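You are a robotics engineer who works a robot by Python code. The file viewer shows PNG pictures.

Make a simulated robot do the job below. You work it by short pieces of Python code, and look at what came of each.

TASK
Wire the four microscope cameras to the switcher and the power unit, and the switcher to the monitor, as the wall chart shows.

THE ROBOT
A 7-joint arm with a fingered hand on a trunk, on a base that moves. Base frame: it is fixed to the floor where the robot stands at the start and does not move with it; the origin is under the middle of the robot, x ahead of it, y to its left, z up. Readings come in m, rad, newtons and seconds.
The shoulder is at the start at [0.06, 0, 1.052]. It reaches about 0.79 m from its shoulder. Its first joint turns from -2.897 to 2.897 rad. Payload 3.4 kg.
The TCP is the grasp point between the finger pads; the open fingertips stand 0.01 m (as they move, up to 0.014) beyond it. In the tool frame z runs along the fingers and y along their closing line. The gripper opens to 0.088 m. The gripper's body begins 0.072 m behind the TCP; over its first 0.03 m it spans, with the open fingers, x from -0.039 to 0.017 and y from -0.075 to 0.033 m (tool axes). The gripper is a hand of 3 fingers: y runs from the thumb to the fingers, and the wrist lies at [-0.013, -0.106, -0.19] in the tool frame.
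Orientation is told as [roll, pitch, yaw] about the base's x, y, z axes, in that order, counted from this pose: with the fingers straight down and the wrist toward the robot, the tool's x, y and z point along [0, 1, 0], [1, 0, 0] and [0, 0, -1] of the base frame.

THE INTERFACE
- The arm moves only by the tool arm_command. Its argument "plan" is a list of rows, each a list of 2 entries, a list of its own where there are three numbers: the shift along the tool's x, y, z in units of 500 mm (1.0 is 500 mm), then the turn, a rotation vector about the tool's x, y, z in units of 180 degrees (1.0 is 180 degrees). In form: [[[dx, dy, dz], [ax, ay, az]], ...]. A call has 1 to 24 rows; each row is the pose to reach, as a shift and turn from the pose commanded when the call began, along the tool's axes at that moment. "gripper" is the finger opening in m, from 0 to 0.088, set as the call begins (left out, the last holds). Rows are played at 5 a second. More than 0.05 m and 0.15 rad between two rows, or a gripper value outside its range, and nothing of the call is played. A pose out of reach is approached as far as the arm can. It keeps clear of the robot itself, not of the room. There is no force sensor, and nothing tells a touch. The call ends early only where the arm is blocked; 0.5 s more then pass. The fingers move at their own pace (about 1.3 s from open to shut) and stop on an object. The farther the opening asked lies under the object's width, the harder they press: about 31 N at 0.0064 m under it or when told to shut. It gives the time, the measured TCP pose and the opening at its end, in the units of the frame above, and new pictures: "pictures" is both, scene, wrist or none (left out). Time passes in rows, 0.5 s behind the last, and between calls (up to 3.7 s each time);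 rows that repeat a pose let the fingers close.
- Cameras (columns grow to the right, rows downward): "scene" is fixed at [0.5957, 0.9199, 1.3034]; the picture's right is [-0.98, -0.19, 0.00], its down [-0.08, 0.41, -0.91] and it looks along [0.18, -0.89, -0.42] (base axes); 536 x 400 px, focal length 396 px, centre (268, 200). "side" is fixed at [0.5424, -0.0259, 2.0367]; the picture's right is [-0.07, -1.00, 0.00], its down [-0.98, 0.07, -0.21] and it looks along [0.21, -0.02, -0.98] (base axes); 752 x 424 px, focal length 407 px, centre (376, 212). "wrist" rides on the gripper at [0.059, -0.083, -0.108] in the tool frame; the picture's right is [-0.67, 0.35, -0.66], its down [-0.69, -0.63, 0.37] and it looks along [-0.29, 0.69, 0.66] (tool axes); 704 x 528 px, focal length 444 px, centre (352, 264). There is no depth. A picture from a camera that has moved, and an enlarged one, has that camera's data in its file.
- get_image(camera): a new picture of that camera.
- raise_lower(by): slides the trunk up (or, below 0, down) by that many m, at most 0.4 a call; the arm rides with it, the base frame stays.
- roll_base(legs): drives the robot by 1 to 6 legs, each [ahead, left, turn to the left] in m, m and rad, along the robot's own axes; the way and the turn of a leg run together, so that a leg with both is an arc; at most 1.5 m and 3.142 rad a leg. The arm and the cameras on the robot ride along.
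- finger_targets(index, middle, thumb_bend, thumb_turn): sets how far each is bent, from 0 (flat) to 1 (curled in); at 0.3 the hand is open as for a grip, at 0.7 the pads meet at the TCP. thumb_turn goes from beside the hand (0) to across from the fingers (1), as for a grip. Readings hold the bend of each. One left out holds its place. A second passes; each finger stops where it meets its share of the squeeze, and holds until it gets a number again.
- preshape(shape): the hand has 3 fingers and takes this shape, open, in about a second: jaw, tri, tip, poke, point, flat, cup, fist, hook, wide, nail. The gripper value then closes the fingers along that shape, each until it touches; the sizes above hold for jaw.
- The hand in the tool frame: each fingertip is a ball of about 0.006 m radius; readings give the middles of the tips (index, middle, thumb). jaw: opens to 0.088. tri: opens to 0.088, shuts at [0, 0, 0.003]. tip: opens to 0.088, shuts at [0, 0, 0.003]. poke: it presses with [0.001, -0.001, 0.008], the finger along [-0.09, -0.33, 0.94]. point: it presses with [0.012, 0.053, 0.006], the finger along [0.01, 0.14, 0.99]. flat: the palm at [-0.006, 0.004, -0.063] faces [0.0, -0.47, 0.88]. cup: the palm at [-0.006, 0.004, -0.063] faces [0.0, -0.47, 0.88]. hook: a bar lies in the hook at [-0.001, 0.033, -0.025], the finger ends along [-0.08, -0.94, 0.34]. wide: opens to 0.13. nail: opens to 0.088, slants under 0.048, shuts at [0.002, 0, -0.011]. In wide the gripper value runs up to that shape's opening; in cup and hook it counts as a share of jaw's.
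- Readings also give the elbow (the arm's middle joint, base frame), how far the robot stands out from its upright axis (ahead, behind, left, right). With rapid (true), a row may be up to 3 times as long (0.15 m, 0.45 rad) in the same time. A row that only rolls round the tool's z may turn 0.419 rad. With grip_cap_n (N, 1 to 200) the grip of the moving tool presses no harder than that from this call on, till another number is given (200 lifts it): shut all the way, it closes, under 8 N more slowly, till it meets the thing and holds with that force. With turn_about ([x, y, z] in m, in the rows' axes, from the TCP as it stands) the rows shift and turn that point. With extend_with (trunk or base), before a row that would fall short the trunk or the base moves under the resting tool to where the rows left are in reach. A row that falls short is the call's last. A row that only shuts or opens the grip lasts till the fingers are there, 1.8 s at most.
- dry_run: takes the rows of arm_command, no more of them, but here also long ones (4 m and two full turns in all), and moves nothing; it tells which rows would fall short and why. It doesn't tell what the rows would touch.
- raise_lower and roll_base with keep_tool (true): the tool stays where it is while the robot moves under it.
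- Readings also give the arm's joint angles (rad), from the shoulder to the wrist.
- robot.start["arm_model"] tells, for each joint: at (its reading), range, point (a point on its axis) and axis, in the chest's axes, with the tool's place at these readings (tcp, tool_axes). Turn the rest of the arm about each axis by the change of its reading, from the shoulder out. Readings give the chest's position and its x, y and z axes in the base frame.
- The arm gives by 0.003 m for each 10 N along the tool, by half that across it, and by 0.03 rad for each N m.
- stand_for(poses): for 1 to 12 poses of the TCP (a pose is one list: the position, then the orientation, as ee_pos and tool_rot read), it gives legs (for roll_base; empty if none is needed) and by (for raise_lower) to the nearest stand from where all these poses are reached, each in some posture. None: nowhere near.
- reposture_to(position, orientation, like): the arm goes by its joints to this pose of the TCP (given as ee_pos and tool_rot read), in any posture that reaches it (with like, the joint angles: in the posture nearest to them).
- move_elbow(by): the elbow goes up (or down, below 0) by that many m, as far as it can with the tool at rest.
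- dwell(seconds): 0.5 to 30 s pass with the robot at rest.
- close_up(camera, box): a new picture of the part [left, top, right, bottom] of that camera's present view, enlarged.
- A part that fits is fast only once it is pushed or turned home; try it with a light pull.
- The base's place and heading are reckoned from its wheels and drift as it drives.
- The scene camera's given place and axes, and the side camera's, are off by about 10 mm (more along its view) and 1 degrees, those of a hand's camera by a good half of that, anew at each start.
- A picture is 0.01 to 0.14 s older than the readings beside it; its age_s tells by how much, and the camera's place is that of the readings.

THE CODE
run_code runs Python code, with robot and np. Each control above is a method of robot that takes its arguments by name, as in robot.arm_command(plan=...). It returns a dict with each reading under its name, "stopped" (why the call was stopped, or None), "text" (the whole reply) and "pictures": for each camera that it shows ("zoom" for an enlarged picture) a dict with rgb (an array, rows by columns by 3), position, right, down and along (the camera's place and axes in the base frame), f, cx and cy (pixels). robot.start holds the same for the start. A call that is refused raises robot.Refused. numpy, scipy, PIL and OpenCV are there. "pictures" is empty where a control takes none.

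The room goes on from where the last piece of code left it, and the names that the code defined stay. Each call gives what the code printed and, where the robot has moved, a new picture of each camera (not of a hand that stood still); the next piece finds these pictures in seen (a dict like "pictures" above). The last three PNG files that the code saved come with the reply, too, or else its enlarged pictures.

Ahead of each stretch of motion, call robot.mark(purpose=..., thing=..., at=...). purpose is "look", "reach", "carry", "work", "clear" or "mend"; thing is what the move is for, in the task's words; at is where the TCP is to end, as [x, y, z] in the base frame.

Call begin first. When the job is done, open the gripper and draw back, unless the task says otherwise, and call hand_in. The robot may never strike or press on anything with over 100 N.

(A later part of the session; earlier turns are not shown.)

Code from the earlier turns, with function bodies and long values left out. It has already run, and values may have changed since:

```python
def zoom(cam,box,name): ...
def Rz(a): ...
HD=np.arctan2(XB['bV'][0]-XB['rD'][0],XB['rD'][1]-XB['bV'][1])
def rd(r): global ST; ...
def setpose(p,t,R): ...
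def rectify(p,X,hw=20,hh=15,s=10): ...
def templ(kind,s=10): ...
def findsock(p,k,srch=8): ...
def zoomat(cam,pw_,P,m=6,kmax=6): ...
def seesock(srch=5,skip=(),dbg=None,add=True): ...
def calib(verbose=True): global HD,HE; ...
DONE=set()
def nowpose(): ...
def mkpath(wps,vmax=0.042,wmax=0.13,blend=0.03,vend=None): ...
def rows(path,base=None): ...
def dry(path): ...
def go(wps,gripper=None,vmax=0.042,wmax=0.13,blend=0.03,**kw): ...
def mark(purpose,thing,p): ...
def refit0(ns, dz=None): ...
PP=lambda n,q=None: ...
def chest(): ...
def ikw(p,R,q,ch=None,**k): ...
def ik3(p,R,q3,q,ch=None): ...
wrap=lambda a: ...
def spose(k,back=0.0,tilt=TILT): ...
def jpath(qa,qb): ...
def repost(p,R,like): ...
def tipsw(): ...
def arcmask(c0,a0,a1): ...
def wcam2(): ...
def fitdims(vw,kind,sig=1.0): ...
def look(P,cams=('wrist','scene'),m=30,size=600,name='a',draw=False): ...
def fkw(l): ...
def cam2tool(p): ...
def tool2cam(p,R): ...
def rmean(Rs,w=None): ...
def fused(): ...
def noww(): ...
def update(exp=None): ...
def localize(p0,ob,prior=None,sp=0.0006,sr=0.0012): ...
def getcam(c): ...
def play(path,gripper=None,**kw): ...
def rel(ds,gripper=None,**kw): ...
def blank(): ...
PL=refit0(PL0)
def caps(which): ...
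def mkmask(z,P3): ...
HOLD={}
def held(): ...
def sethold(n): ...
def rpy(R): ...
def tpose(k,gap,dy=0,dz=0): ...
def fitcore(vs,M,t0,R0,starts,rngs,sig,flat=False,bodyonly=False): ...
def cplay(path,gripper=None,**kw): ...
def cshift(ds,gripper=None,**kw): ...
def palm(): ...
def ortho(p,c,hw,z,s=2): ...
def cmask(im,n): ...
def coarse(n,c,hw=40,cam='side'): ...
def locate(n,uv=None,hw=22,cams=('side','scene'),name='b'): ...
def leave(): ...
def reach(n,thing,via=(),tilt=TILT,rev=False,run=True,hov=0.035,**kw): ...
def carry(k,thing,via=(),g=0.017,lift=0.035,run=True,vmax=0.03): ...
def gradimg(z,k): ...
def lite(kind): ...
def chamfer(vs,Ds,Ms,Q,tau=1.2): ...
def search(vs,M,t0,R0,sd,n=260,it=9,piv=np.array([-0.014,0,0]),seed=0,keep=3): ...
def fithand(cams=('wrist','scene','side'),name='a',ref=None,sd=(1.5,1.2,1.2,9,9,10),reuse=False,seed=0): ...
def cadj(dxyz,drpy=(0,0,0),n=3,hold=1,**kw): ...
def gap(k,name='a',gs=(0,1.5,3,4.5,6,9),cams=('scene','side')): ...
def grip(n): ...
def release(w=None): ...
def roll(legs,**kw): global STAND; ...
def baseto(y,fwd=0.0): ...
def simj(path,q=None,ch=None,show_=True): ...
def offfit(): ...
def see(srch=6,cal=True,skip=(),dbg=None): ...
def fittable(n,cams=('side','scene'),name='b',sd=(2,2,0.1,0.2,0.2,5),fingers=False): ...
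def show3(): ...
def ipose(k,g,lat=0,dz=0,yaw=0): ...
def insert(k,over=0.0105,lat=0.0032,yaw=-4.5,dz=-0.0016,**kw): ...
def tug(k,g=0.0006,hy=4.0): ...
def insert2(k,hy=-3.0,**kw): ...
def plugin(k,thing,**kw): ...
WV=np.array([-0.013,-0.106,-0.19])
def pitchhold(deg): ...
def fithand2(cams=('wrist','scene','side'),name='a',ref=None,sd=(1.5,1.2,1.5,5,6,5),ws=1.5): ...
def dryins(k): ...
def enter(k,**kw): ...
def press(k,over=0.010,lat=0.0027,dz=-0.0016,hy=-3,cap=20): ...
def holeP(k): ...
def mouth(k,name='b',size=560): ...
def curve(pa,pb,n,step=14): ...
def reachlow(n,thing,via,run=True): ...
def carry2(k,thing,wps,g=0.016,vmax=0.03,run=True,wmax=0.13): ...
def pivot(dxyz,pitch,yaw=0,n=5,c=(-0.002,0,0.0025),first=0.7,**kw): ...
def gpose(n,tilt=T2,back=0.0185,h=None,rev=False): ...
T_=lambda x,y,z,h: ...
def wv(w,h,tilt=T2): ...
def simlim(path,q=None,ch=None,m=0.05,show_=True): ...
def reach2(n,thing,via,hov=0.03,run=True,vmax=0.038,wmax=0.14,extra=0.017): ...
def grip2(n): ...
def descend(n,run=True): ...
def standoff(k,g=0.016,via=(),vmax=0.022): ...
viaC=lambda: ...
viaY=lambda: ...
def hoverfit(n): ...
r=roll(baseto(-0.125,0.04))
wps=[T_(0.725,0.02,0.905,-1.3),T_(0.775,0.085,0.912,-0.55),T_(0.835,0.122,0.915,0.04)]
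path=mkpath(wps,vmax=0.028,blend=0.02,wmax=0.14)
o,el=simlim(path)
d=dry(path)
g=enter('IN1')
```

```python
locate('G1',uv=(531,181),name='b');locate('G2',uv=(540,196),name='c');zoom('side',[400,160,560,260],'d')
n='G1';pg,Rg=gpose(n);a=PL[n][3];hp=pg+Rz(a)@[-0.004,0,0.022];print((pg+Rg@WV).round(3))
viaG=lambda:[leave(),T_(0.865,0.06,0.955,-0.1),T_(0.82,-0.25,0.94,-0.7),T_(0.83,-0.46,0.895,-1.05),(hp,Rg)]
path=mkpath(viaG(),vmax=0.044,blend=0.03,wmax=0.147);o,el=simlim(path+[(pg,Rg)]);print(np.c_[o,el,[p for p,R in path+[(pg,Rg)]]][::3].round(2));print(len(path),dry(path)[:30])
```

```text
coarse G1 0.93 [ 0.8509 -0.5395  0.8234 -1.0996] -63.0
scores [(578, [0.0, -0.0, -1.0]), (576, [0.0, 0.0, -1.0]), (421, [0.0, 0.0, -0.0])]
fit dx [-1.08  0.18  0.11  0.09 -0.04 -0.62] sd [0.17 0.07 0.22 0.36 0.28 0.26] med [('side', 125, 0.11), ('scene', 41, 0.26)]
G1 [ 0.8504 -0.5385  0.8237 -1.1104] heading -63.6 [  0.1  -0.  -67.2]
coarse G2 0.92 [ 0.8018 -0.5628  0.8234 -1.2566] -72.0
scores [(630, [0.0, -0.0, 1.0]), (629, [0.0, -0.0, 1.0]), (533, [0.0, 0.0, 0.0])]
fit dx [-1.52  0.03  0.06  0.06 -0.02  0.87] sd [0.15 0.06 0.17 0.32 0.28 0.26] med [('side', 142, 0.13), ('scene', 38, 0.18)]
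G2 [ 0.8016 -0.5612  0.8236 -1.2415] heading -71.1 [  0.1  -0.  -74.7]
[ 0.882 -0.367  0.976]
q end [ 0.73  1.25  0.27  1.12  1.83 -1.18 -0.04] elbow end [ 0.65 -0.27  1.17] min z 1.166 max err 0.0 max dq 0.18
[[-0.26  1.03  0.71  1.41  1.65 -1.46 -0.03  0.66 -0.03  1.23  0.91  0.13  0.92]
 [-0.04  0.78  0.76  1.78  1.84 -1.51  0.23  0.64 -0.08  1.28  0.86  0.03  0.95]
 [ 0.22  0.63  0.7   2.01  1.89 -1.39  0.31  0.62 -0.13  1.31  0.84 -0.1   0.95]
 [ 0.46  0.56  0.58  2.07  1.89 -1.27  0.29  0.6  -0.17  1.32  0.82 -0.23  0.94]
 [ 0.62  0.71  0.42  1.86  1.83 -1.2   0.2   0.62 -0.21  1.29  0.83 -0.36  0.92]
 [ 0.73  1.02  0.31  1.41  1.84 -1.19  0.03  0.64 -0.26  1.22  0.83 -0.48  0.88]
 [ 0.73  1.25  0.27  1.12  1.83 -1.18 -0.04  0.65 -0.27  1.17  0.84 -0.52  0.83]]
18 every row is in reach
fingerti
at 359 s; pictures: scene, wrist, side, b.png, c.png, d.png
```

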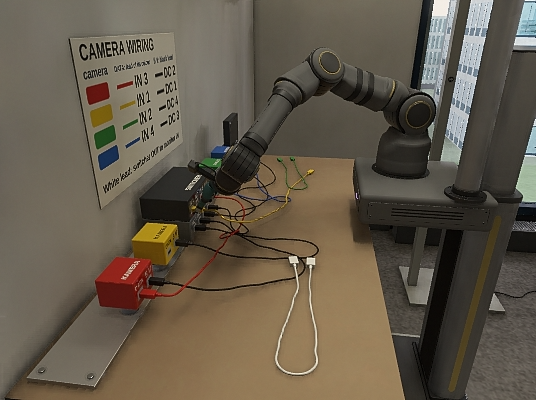

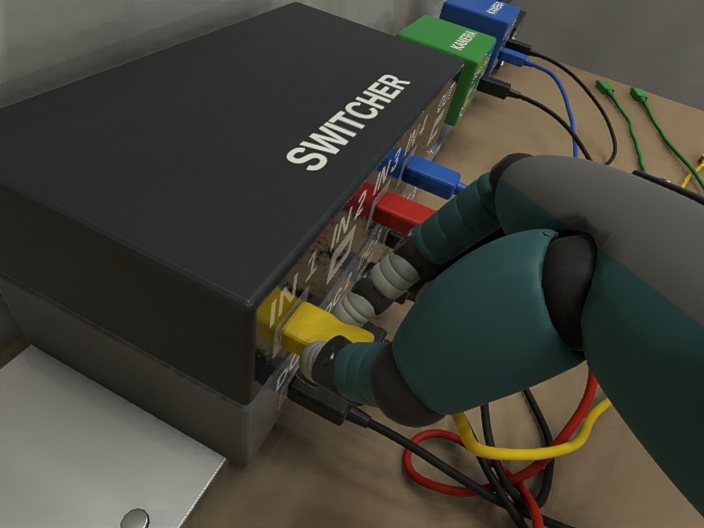

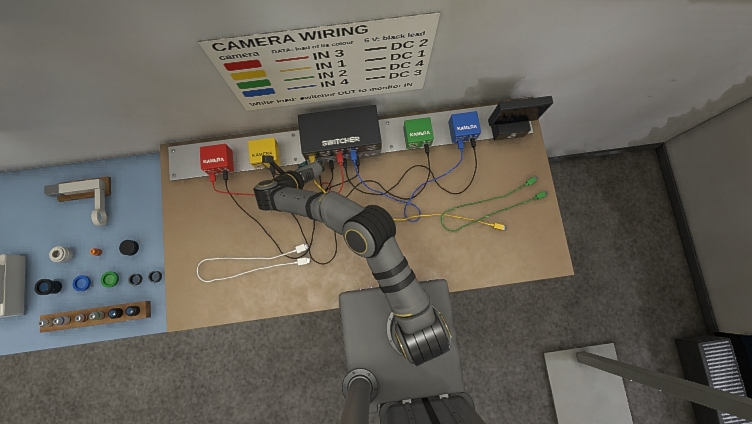

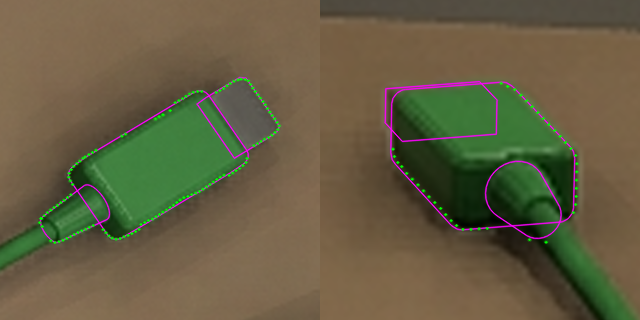

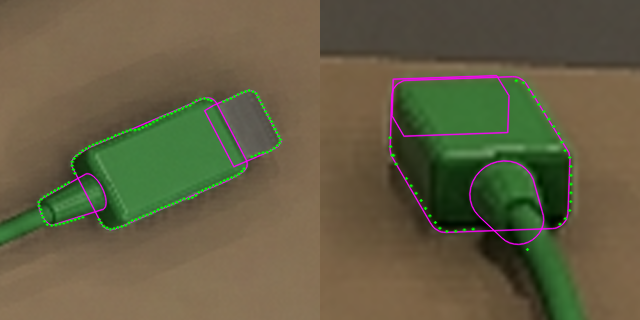

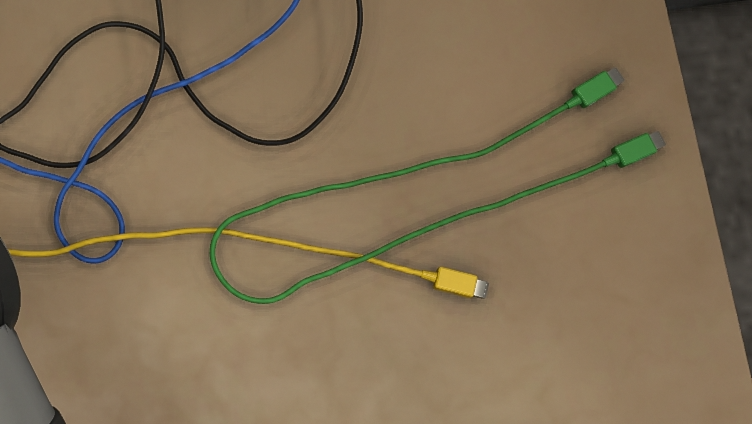

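```python
mark('clear','yellow lead at IN 1',leave()[0]);release()
path=mkpath(viaG(),vmax=0.044,blend=0.022,wmax=0.147)
mark('reach','green lead, far plug',pg);play(path,gripper=0.031);print(noww()[0]-hp)
e=hoverfit(n)
```

```text
t 361.6 stop None ee [0.9336, 0.1347, 0.9108] [0.586, -0.006, -1.422] w 0.027 q [-0.271, 1.084, 0.688, 1.339, 1.628, -1.44, -0.054] base [0.3949, -0.1253, 0.066] chest [0.3973, -0.1236, 1.1144]
reading-cmd mm [-0.2 -1.3  0.7] mrad [-2.5 -3.6  3.7] tips [0.0, 0.0203, 0.0029] [-0.0004, -0.0213, 0.003]
t 366.3 stop None ee [0.8551, -0.5124, 0.8493] [0.606, 0.004, -2.665] w 0.0295 q [0.747, 1.169, 0.291, 1.197, 1.841, -1.192, -0.04] base [0.3949, -0.1253, 0.066] chest [0.3974, -0.1249, 1.1147]
reading-expected mm [-1.6  0.2 -0.7] mrad [ 5.8 -1.5  0.9]
[-0.0016  0.0001 -0.0007]
scores [(639, [-0.0, 0.0, 0.0]), (597, [-0.0, -0.0, 0.0]), (225, [-0.0, 0.0, -0.0])]
fit dx [ 0.27 -1.82  1.56 -0.05  0.25 -0.  ] sd [0.08 0.29 0.46 0.31 0.66 0.48] med [('wrist', 192, 0.07)]
G1 [ 0.8489 -0.5396  0.825  -1.1104] heading -63.6 [ -0.1   0.3 -67.2]
moved [-2.1 -1.8  0.  -0. ]
at 366 s; pictures: scene, wrist, side, b.png
```

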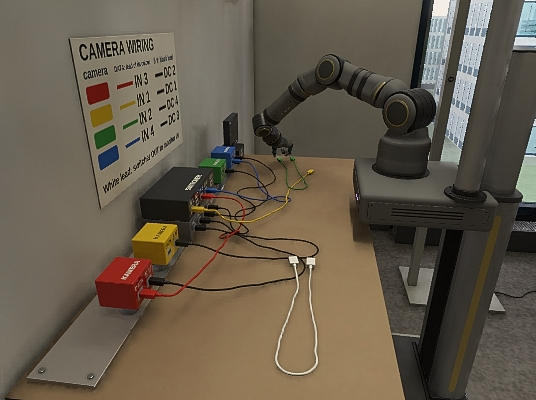

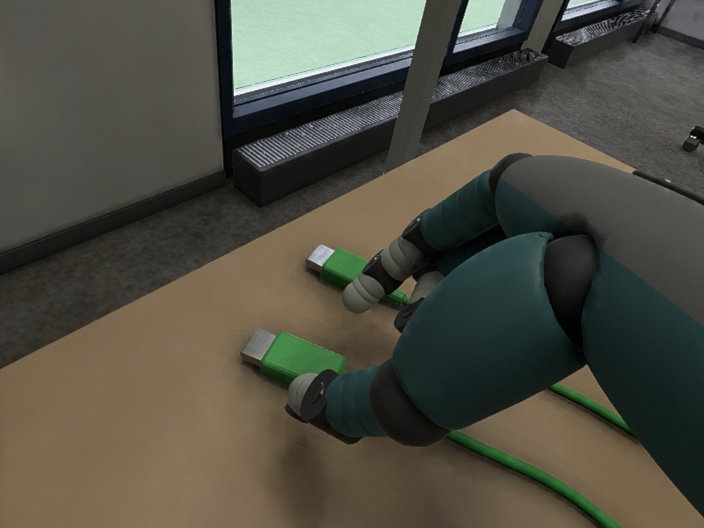

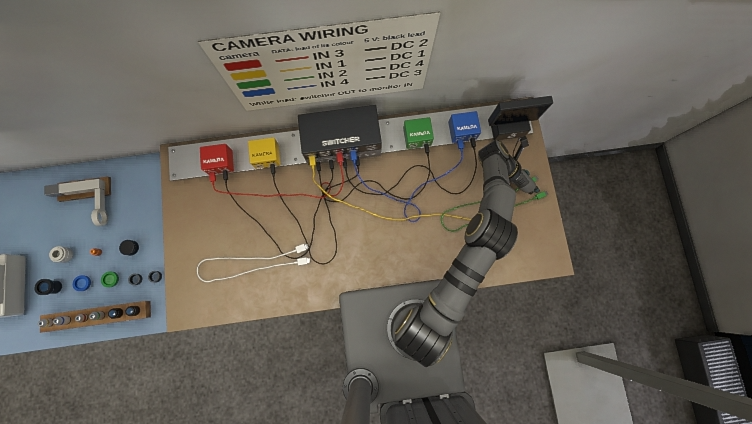

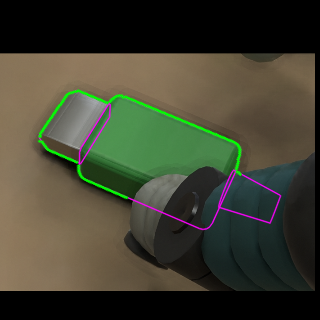

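```python
descend(n);grip2(n);p,R=noww()
wps=[(p+[0.0,0.003,0.02],R),T_(0.848,-0.46,0.885,-0.7),T_(0.845,-0.36,0.905,-0.35),T_(0.835,-0.18,0.91,-0.35),T_(0.825,0.0,0.922,-0.15),T_(0.835,0.088,0.922,0.04)]
path=mkpath(wps,vmax=0.032,blend=0.02,wmax=0.14);o,el=simlim(path);print(o[::4].round(2));d=dry(path);print(len(path),d[:60])
if d.startswith('every') and ST['width']>0.004:
    mark('carry','green lead to IN 2',tpose('IN2',0)[0]);play(path);zoom('side',[290,130,570,290],'d');zoom('scene',[190,140,370,275],'c');see(8);fithand2(sd=(1.5,1.5,1.5,8,12,10))
```

```text
t 367.4 stop None ee [0.8566, -0.5173, 0.8301] [0.616, 0.004, -2.666] w 0.0299 q [0.737, 1.243, 0.279, 1.129, 1.826, -1.178, -0.031] base [0.3949, -0.1253, 0.066] chest [0.3971, -0.1245, 1.1149]
reading-expected mm [1.1 0.3 1.9] mrad [-3.2 -4.5  0.8]
off [1.  0.3 1.9]
t 368.7 stop None ee [0.8568, -0.5186, 0.8296] [0.619, 0.002, -2.664] w 0.0122 q [0.737, 1.244, 0.278, 1.126, 1.826, -1.18, -0.031] base [0.3949, -0.1253, 0.066] chest [0.3972, -0.1248, 1.1147]
reading-expected mm [-0.6 -0.5 -0.5] mrad [-2.6  1.  -0.3]
tips [[0.0005, 0.0122, 0.0027], [-0.0076, -0.0025, -0.0425], [0.0006, -0.0108, 0.0016]] [13.1 -1.  16.7]
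q end [-0.18  0.87  0.77  1.8   1.73 -1.49  0.28] elbow end [ 0.65 -0.05  1.26] min z 1.18 max err 0.0 max dq 0.18
[[ 0.74  1.2   0.28  1.18  1.83 -1.18 -0.03]
 [ 0.72  0.79  0.3   1.81  1.53 -0.91  0.08]
 [ 0.61  0.58  0.41  2.16  1.41 -0.92  0.24]
 [ 0.38  0.61  0.57  2.18  1.64 -1.16  0.34]
 [ 0.14  0.68  0.71  2.1   1.76 -1.34  0.39]
 [-0.12  0.83  0.76  1.87  1.75 -1.48  0.32]]
23 every row is in reach
fingertips at the last pose, as now be
t 374.5 stop None ee [0.8475, 0.0943, 0.9216] [0.611, 0.002, -1.52] w 0.012 q [-0.176, 0.869, 0.764, 1.789, 1.726, -1.485, 0.267] base [0.3949, -0.1253, 0.066] chest [0.3972, -0.125, 1.1146]
reading-expected mm [ 3.   1.3 -0.5] mrad [ 2.7  1.7 -4.1]
IN2(-1.0,0.8|0.94,1.17) OUT(0.2,1.0|0.94,1.16) gD(1.6,1.4|0.95,1.18)
OFF [-10.4  -4.6 -15.2] chi2 8/26
loc d [ 0.05 -0.02 -0.68 -0.14  0.27  1.3 ] chi2 1.4/6
scores [(567, [0.0, -3.0, -3.0]), (559, [0.0, -3.0, -4.0])]
fit dx [ 0.28 -0.72  0.32  0.48 -2.8  -3.71] sd [0.11 0.21 0.3  0.94 0.67 0.44] med [('wrist', 166, 0.05)]
scores [1190, 1190, 1183] hand shift [ 0.01 -0.28 -0.2 ] med [('wrist', 166, 0.04), ('scene', 82, 0.08), ('side', 72, 0.15)]
in hand [14.4  0.7 14.5] plug rpy [ 1.4 -3.6 -4.3]
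at 375 s; pictures: scene, wrist, side, d.png, c.png, a.png
```

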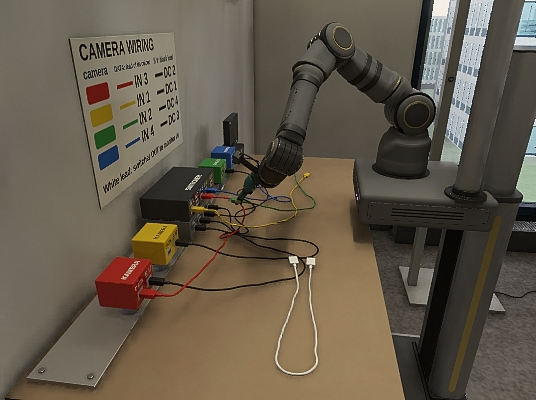

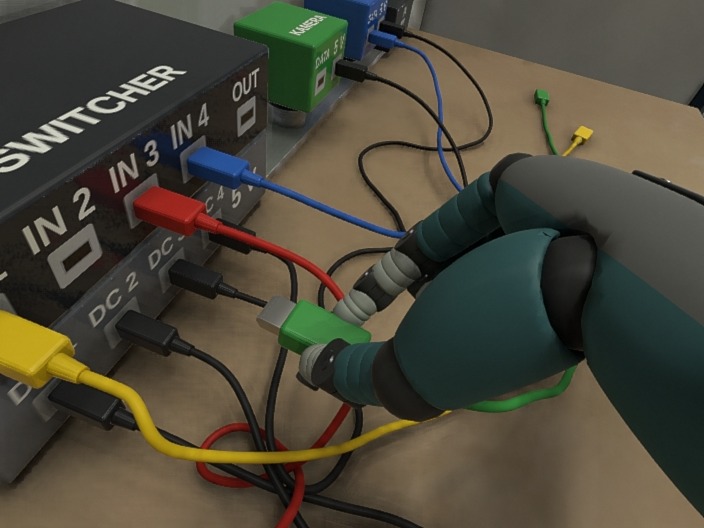

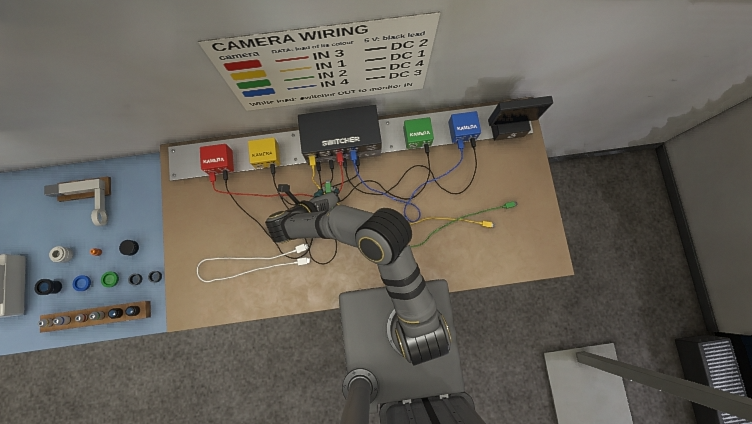

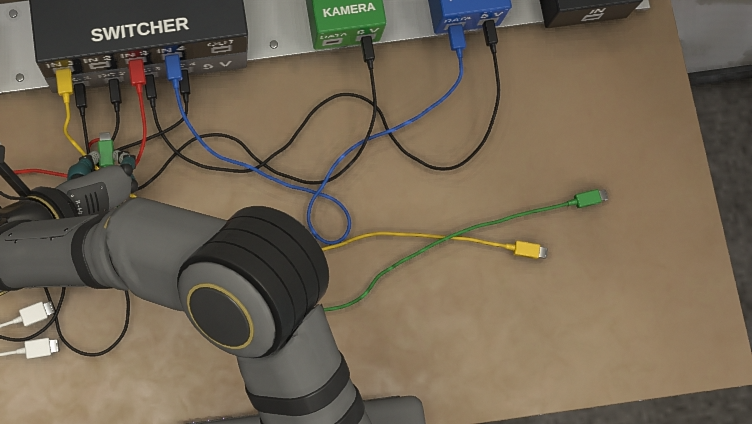

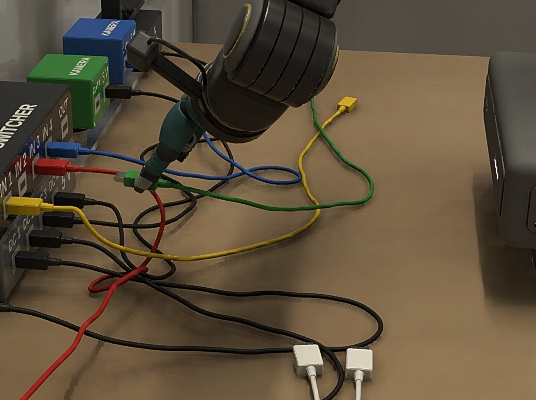

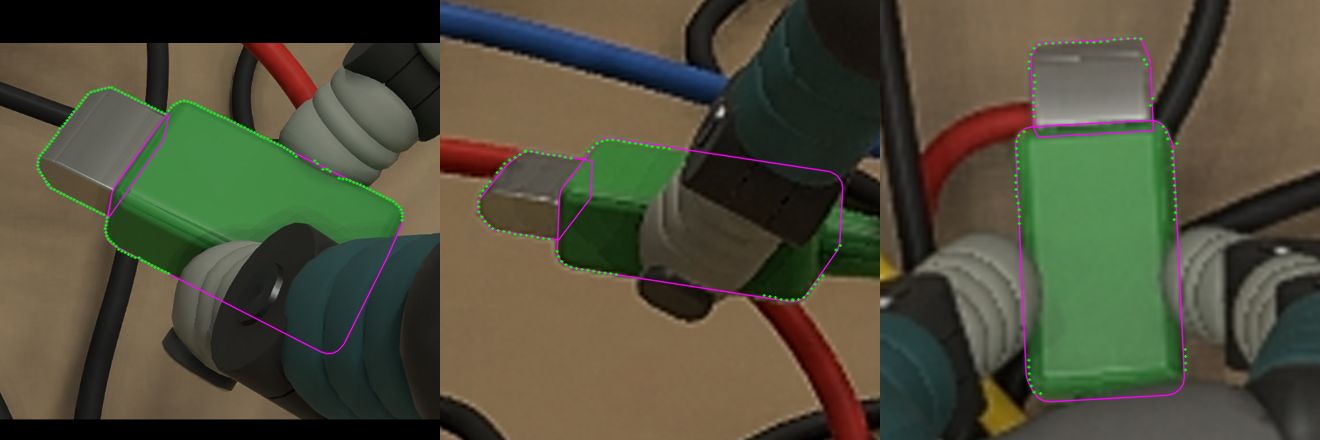

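```python
standoff('IN2')
```

```text
q end [-0.18  1.01  0.7   1.5   1.65 -1.43 -0.02] elbow end [ 0.67 -0.05  1.23] min z 1.232 max err 0.0 max dq 0.09
5 every row is in reach
fingerti every row is in reach
fingertips at the last pose, as now be
t 376.1 stop None ee [0.9208, 0.0946, 0.9065] [0.545, -0.019, -1.443] w 0.012 q [-0.171, 0.998, 0.693, 1.515, 1.656, -1.417, -0.023] base [0.3949, -0.1253, 0.066] chest [0.3973, -0.1249, 1.1146]
reading-expected mm [-0.8 -2.  -1.7] mrad [-2.1  1.   0.6]
IN2(1.8,2.1|0.93,1.16)
OFF [-10.3  -4.5 -15.1] chi2 9/28
loc d [ 0.01  0.63 -0.43  0.    0.07  0.1 ] chi2 0.9/2
scores [(484, [-0.0, -1.0, 1.0]), (374, [-6.0, -1.0, 1.0])]
fit dx [ 0.14 -0.43 -0.49 -0.58  0.58  0.19] sd [0.09 0.2  0.27 0.99 0.58 0.41] med [('wrist', 167, 0.05)]
scores [897, 869, 863] hand shift [-0.56  0.43  0.97] med [('wrist', 161, 0.04), ('scene', 72, 0.09), ('side', 48, 0.1)]
in hand [14.1  1.  15.1] plug rpy [-1.4 -0.1  0.6]
front rel socket (in,left,up) mm [-17.02  -1.2   -1.79] tip [-7.72 -1.1  -1.77]
at 376 s; pictures: scene, wrist, side, a.png
```

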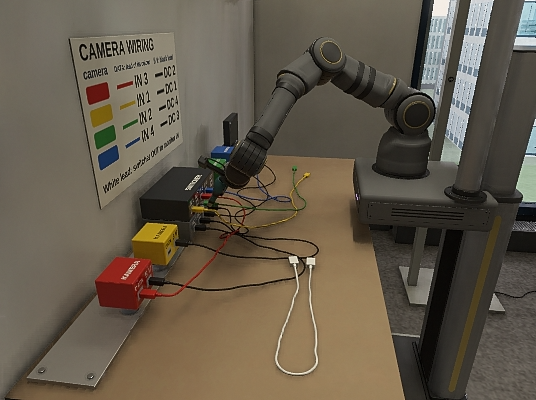

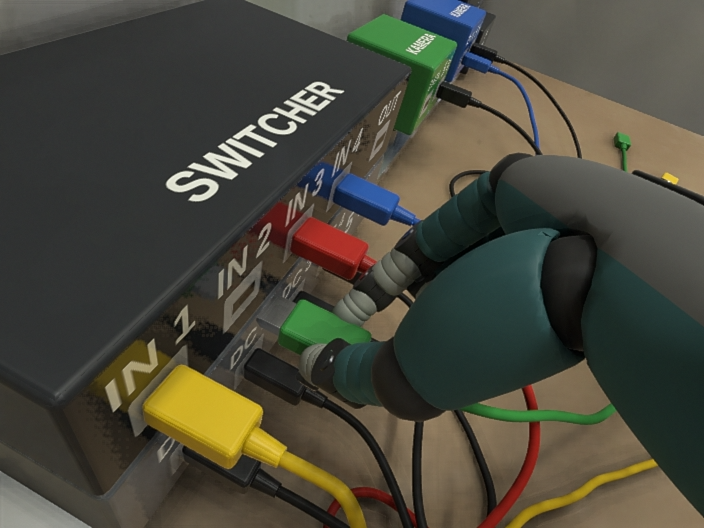

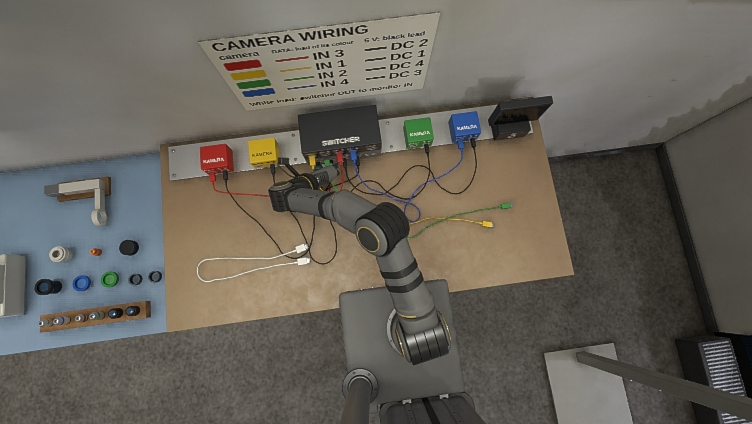

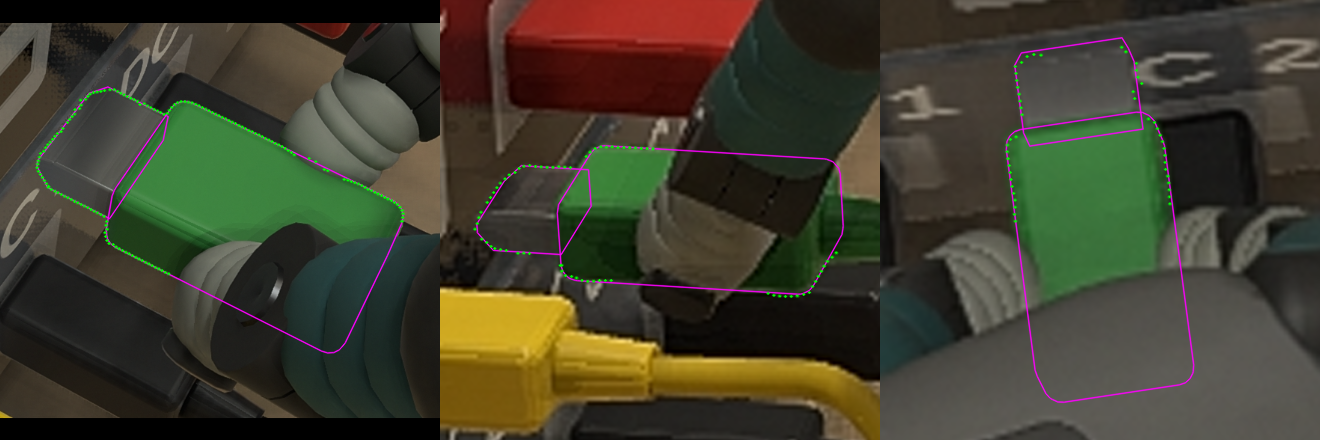

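```python
mark('work','green lead into IN 2',tpose('IN2',0)[0])
g=enter('IN2')
if g<8.0: press('IN2',dz=-0.002,over=0.0105,cap=21)
else: mouth('IN2')
```

```text
t 378.0 stop None ee [0.931, 0.0945, 0.9106] [0.541, 0.0, -1.46] w 0.0142 q [-0.169, 1.018, 0.693, 1.454, 1.669, -1.41, -0.056] base [0.3949, -0.1253, 0.066] chest [0.3965, -0.1243, 1.1143]
reading-cmd mm [-0.3 -2.3  0.9] mrad [-3.   2.4 -4.6] tips [0.0068, 0.0119, 0.0043] [0.001, -0.0102, 0.0022]
GAP IN2 6.62 [0.2 0.7] rpy [-0.7  0.2  4.9] alts [(287, np.float64(6.6)), (278, np.float64(6.9)), (269, np.float64(7.1)), (225, np.float64(6.8)), (213, np.float64(4.0)), (206, np.float64(4.3))] in hand [12.6 -0.9 14.3] was [14.1  1.  15.1]
t 379.7 stop None ee [0.9413, 0.0999, 0.9099] [0.536, -0.003, -1.543] w 0.0114 q [-0.22, 1.096, 0.681, 1.29, 1.705, -1.478, -0.084] base [0.3948, -0.1253, 0.066] chest [0.3953, -0.1234, 1.1145]
reading-cmd mm [-6.  -0.9  2.4] mrad [-6.7  7.9  3.1] tips [0.0004, 0.011, 0.0029] [0.0005, -0.0099, 0.0014]
GAP IN2 0.77 [-0.1 -0.1] rpy [-0.5 -0.3 -6.9] alts [(358, np.float64(0.8)), (342, np.float64(0.9)), (331, np.float64(0.1)), (256, np.float64(1.1)), (237, np.float64(0.4)), (219, np.float64(2.0))] in hand [ 9.5  1.4 12.7] was [14.1  1.  15.1]
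t 380.6 stop None ee [0.9427, 0.0999, 0.9092] [0.536, 0.002, -1.547] w 0.011 q [-0.222, 1.103, 0.681, 1.274, 1.705, -1.477, -0.087] base [0.3949, -0.1253, 0.066] chest [0.3948, -0.1238, 1.1145]
reading-cmd mm [-6.  -1.3  2.1] mrad [-1.6  5.7 -0.2] tips [-0.0004, 0.0126, 0.0026] [-0.0013, -0.0095, 0.0017]
GAP IN2 0.45 [0.1 0.1] rpy [ 0.7 -0.  -5.1] alts [(399, np.float64(0.4)), (387, np.float64(0.2)), (345, np.float64(0.7)), (270, np.float64(1.2)), (266, np.float64(0.1)), (223, np.float64(0.4))] in hand [ 8.1  1.3 10.9] was [14.1  1.  15.1]
at 381 s; pictures: scene, wrist, side, a.png
```

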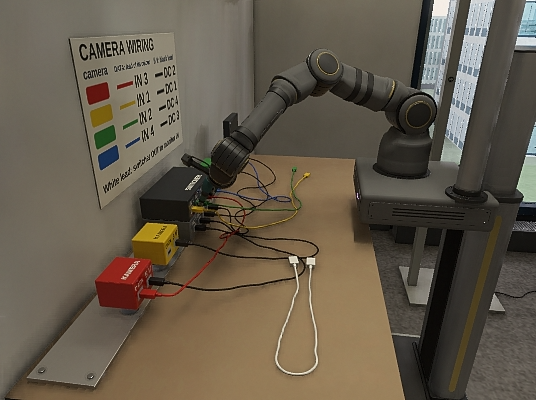

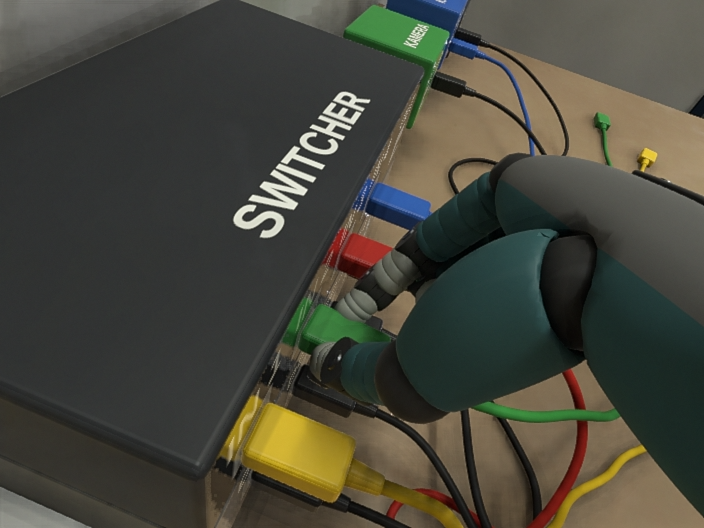

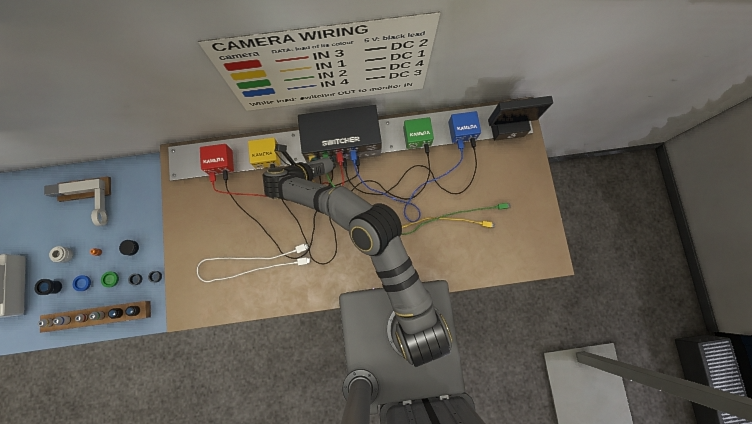

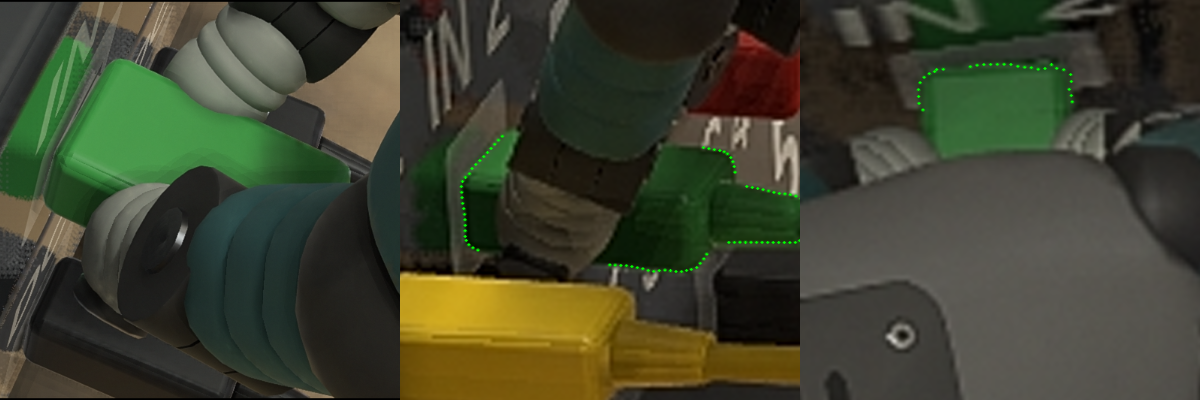

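```python
cadj([0.0,-1.4,0.0],(0,0,1.5),n=2,hold=0);g=gap('IN2',gs=(0,1.5,3))
if g<0.3:
    g=tug('IN2',g=-0.002)
    if g<0.35: DONE.add('IN2');print('DONE')
```

```text
t 381.3 stop None ee [0.9446, 0.0993, 0.9089] [0.533, 0.0, -1.522] w 0.0109 q [-0.211, 1.091, 0.681, 1.299, 1.696, -1.461, -0.098] base [0.3949, -0.1253, 0.066] chest [0.3951, -0.1235, 1.1145]
reading-cmd mm [-5.3 -0.7  2. ] mrad [-4.3 10.1 -1.5] tips [-0.0004, 0.0126, 0.0026] [0.0001, -0.0086, 0.0017]
GAP IN2 0.06 [0.2 0.5] rpy [ 2.8 -2.  -1. ] alts [(396, np.float64(0.1)), (386, np.float64(0.5)), (358, np.float64(-0.1)), (296, np.float64(1.3)), (295, np.float64(1.3)), (267, np.float64(1.0))] in hand [ 8.1  0.8 10.3] was [14.1  1.  15.1]
t 382.7 stop None ee [0.9387, 0.0971, 0.91] [0.538, 0.0, -1.423] w 0.0098 q [-0.168, 1.023, 0.686, 1.44, 1.651, -1.384, -0.089] base [0.3951, -0.1253, 0.066] chest [0.3973, -0.1237, 1.114]
reading-cmd mm [ 1.1  0.2 -0.1] mrad [-5.1  4.9  0.8] tips [-0.0005, 0.0108, 0.0036] [0.0034, -0.0102, 0.0023]
GAP IN2 0.48 [-0.   0.3] rpy [ 4.6  0.5 -4.9] alts [(404, np.float64(0.5)), (371, np.float64(-0.1)), (350, np.float64(0.1)), (280, np.float64(1.0)), (274, np.float64(1.0)), (266, np.float64(0.3))] in hand [11.4  1.2 12.7] was [14.1  1.  15.1]
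at 383 s; pictures: scene, wrist, side, a.png
```

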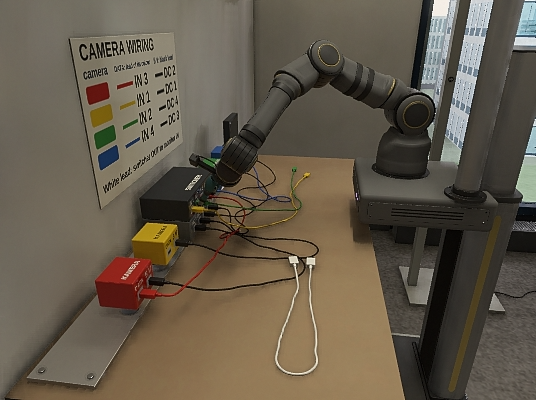

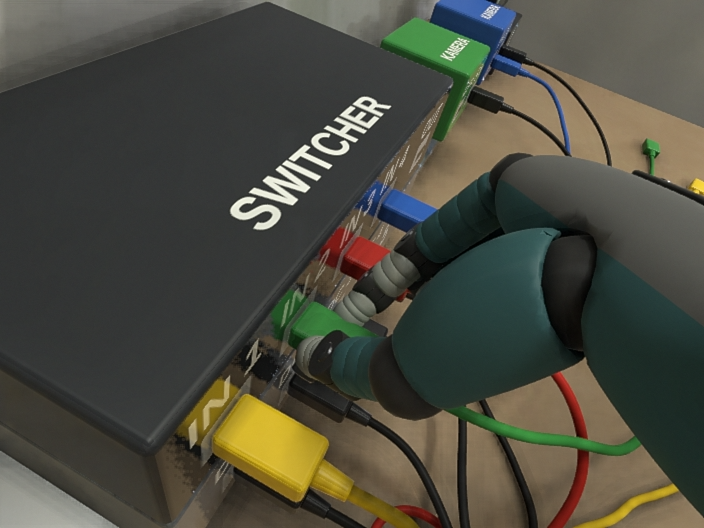

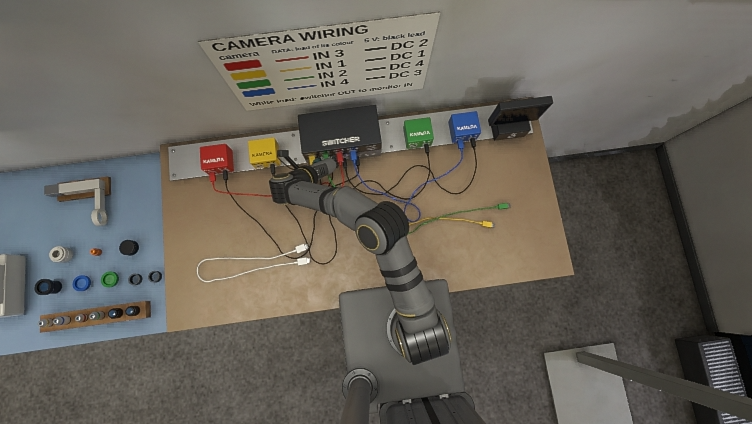

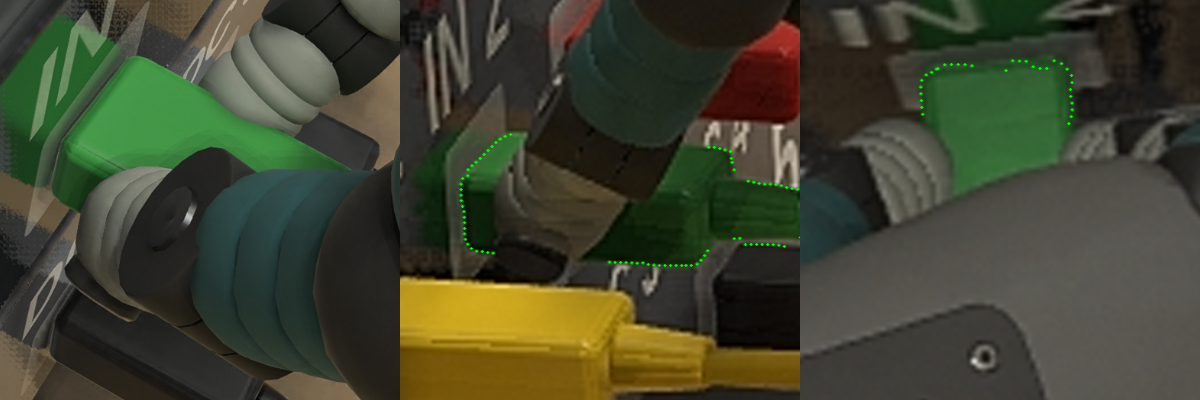

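```python
zoom('wrist',[265,285,345,365],'b');zoom('wrist',[170,380,270,480],'c');zoom('side',[300,145,365,182],'d')
```

```text
at 383 s; pictures: b.png, c.png, d.png
```

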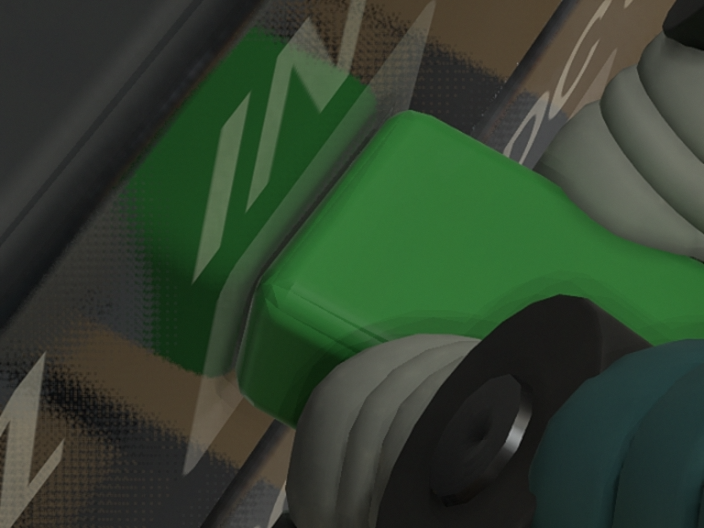

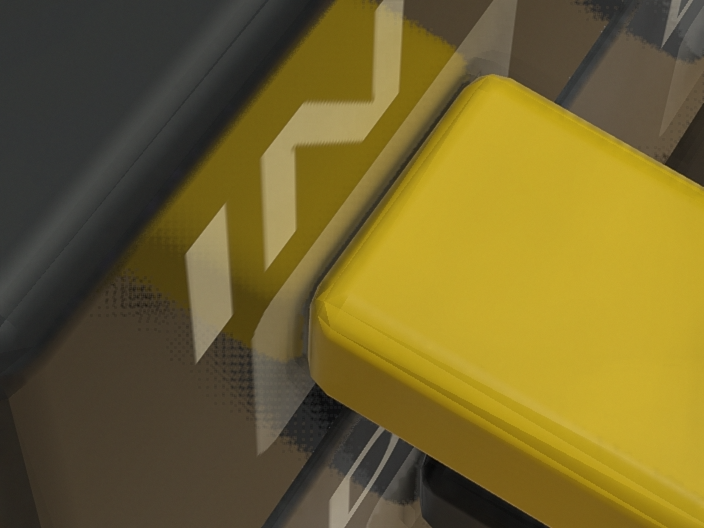

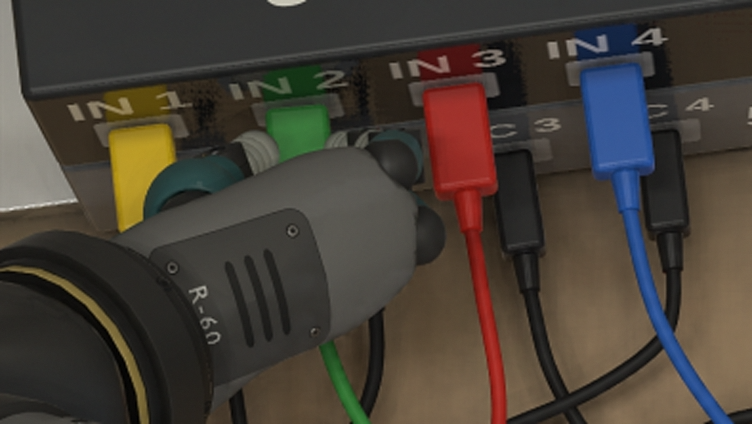

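```python
DONE.add('IN2')
locate('G2',uv=(504,206),name='b');locate('Y2',uv=(488,224),name='c');zoom('side',[400,160,560,260],'d')
n='G2';pg,Rg=gpose(n);a=PL[n][3];hp=pg+Rz(a)@[-0.004,0,0.022];print((pg+Rg@WV).round(3))
viaG=lambda:[leave(),T_(0.865,0.04,0.955,-0.1),T_(0.81,-0.2,0.935,-0.8),T_(0.78,-0.36,0.885,-1.3),(hp,Rg)]
path=mkpath(viaG(),vmax=0.044,blend=0.022,wmax=0.147);o,el=simlim(path+[(pg,Rg)]);print(np.c_[o,el,[p for p,R in path+[(pg,Rg)]]][::3].round(2));print(len(path),dry(path)[:30])
```

```text
coarse G2 0.93 [ 0.7729 -0.4426  0.8234 -1.5184] -87.0
scores [(702, [-0.0, 0.0, -1.0]), (702, [-0.0, 0.0, -1.0]), (701, [-0.0, 0.0, -1.0])]
fit dx [-0.72  0.06  0.03 -0.02  0.04 -0.94] sd [0.14 0.07 0.14 0.3  0.29 0.27] med [('side', 138, 0.1), ('scene', 41, 0.14)]
G2 [ 0.7727 -0.4419  0.8236 -1.5349] heading -87.9 [ -0.    0.  -91.5]
coarse Y2 0.93 [ 0.7167 -0.3857  0.8234 -1.8326] -105.0
scores [(617, [0.0, -0.0, -0.0]), (605, [0.0, -0.0, -0.0]), (604, [0.0, 0.0, 0.0])]
fit dx [ 0.01  0.39  0.11  0.02 -0.08 -0.42] sd [0.15 0.1  0.2  0.3  0.31 0.32] med [('side', 110, 0.12), ('scene', 52, 0.09)]
Y2 [ 0.717  -0.3857  0.8237 -1.8399] heading -105.4 [   0.    -0.1 -109. ]
[ 0.872 -0.298  0.976]
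q end [ 0.66  1.12  0.29  1.4   2.12 -1.39  0.37] elbow end [ 0.66 -0.25  1.2 ] min z 1.197 max err 0.0 max dq 0.14
[[-0.15  0.96  0.71  1.52  1.68 -1.4  -0.07  0.66 -0.05  1.24  0.92  0.09  0.92]
 [ 0.01  0.73  0.74  1.85  1.86 -1.49  0.27  0.64 -0.09  1.29  0.85 -0.    0.95]
 [ 0.24  0.64  0.66  1.99  1.98 -1.43  0.38  0.62 -0.13  1.31  0.83 -0.13  0.94]
 [ 0.45  0.69  0.51  1.95  2.02 -1.36  0.42  0.63 -0.18  1.3   0.8  -0.26  0.92]
 [ 0.62  0.92  0.35  1.64  2.09 -1.37  0.38  0.64 -0.23  1.25  0.78 -0.38  0.87]
 [ 0.66  1.12  0.29  1.4   2.12 -1.39  0.37  0.66 -0.25  1.2   0.77 -0.42  0.83]]
15 every row is in reach
fingerti
at 383 s; pictures: scene, wrist, side, b.png, c.png, d.png
```

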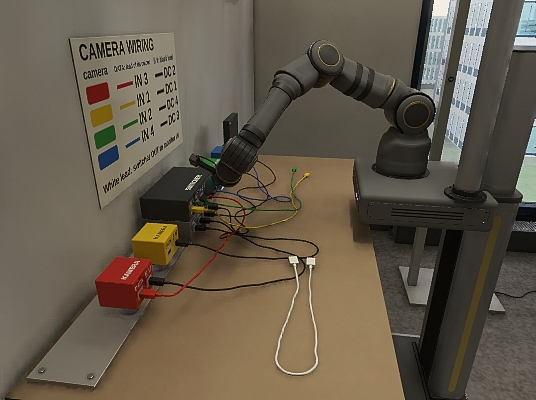

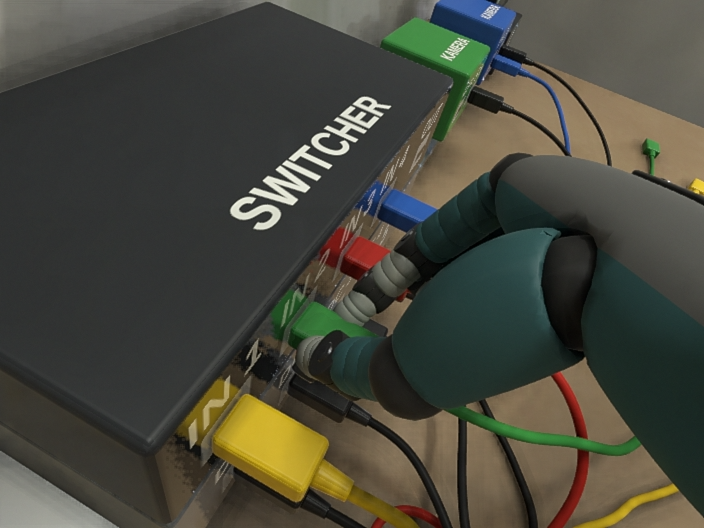

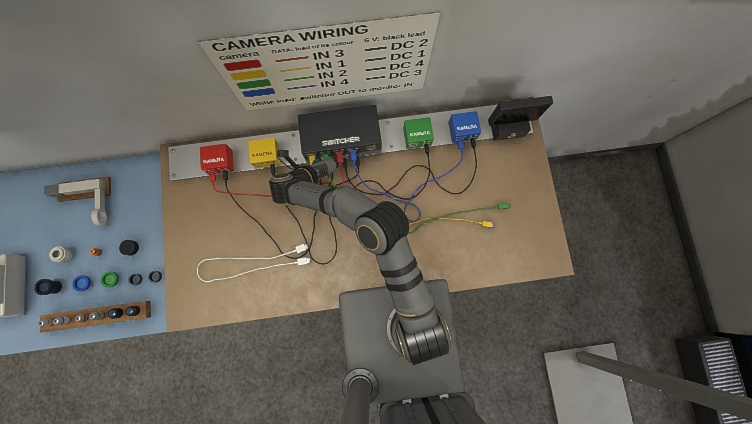

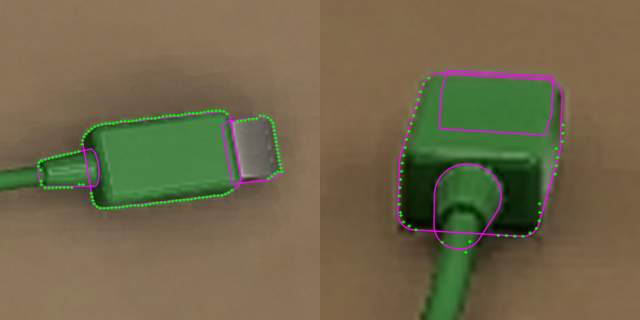

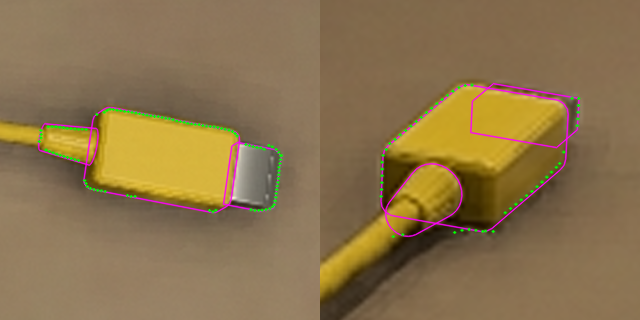

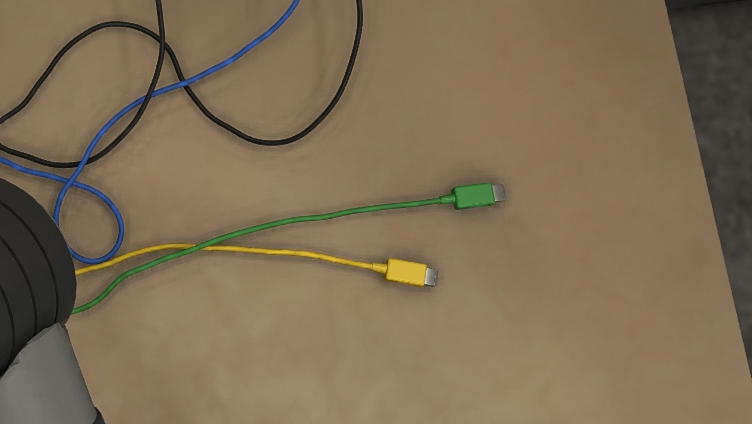

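```python
mark('clear','green lead at IN 2',leave()[0]);release(0.026)
p,R=noww();via=viaG();via[0]=(p+Rz(HD)@[-0.028,0,0.03],R)
path=mkpath(via,vmax=0.044,blend=0.018,wmax=0.147)
mark('reach','green lead, free plug',pg);play(path,gripper=0.0295);print(noww()[0]-hp)
e=hoverfit(n);HOLD['on']=False;gap('IN2',gs=(0,1.5,3));HOLD['on']=True
```

```text
t 384.4 stop None ee [0.9399, 0.0969, 0.9093] [0.538, 0.001, -1.426] w 0.0247 q [-0.166, 1.023, 0.686, 1.442, 1.653, -1.384, -0.089] base [0.3949, -0.1253, 0.066] chest [0.3968, -0.1238, 1.114]
reading-cmd mm [ 0.9 -0.5 -0.2] mrad [-3.2  4.9 -1.9] tips [0.0002, 0.0192, 0.004] [0.0004, -0.0198, 0.0028]
t 388.7 stop None ee [0.7874, -0.4152, 0.8493] [0.603, 0.0, -3.088] w 0.0273 q [0.688, 1.07, 0.335, 1.431, 2.107, -1.419, 0.356] base [0.3949, -0.1253, 0.066] chest [0.3963, -0.1242, 1.1153]
reading-expected mm [ 0.7 -1.6 -1.2] mrad [ 7.2 -0.4  3. ]
[ 0.0008 -0.0016 -0.0012]
scores [(596, [-0.0, -0.0, 1.0]), (595, [-0.0, -0.0, 1.0]), (175, [-0.0, 0.0, -2.0])]
fit dx [ 1.36 -0.91  0.83 -0.01  0.15  1.05] sd [0.09 0.21 0.33 0.3  0.41 0.3 ] med [('wrist', 190, 0.06)]
G2 [ 0.7721 -0.4433  0.8243 -1.5166] heading -86.9 [ -0.    0.2 -90.5]
moved [-1.1 -1.6  0.   1. ]
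GAP IN2 -0.11 [0.3 0.1] rpy [ 0.3 -0.  -0.1] alts [(919, np.float64(-0.1)), (812, np.float64(-0.0)), (750, np.float64(1.2)), (747, np.float64(2.9)), (699, np.float64(0.1)), (692, np.float64(-0.4))] in hand [-384.2 -196.7 -331.3] was [14.1  1.  15.1]
at 389 s; pictures: scene, wrist, side, b.png, a.png
```

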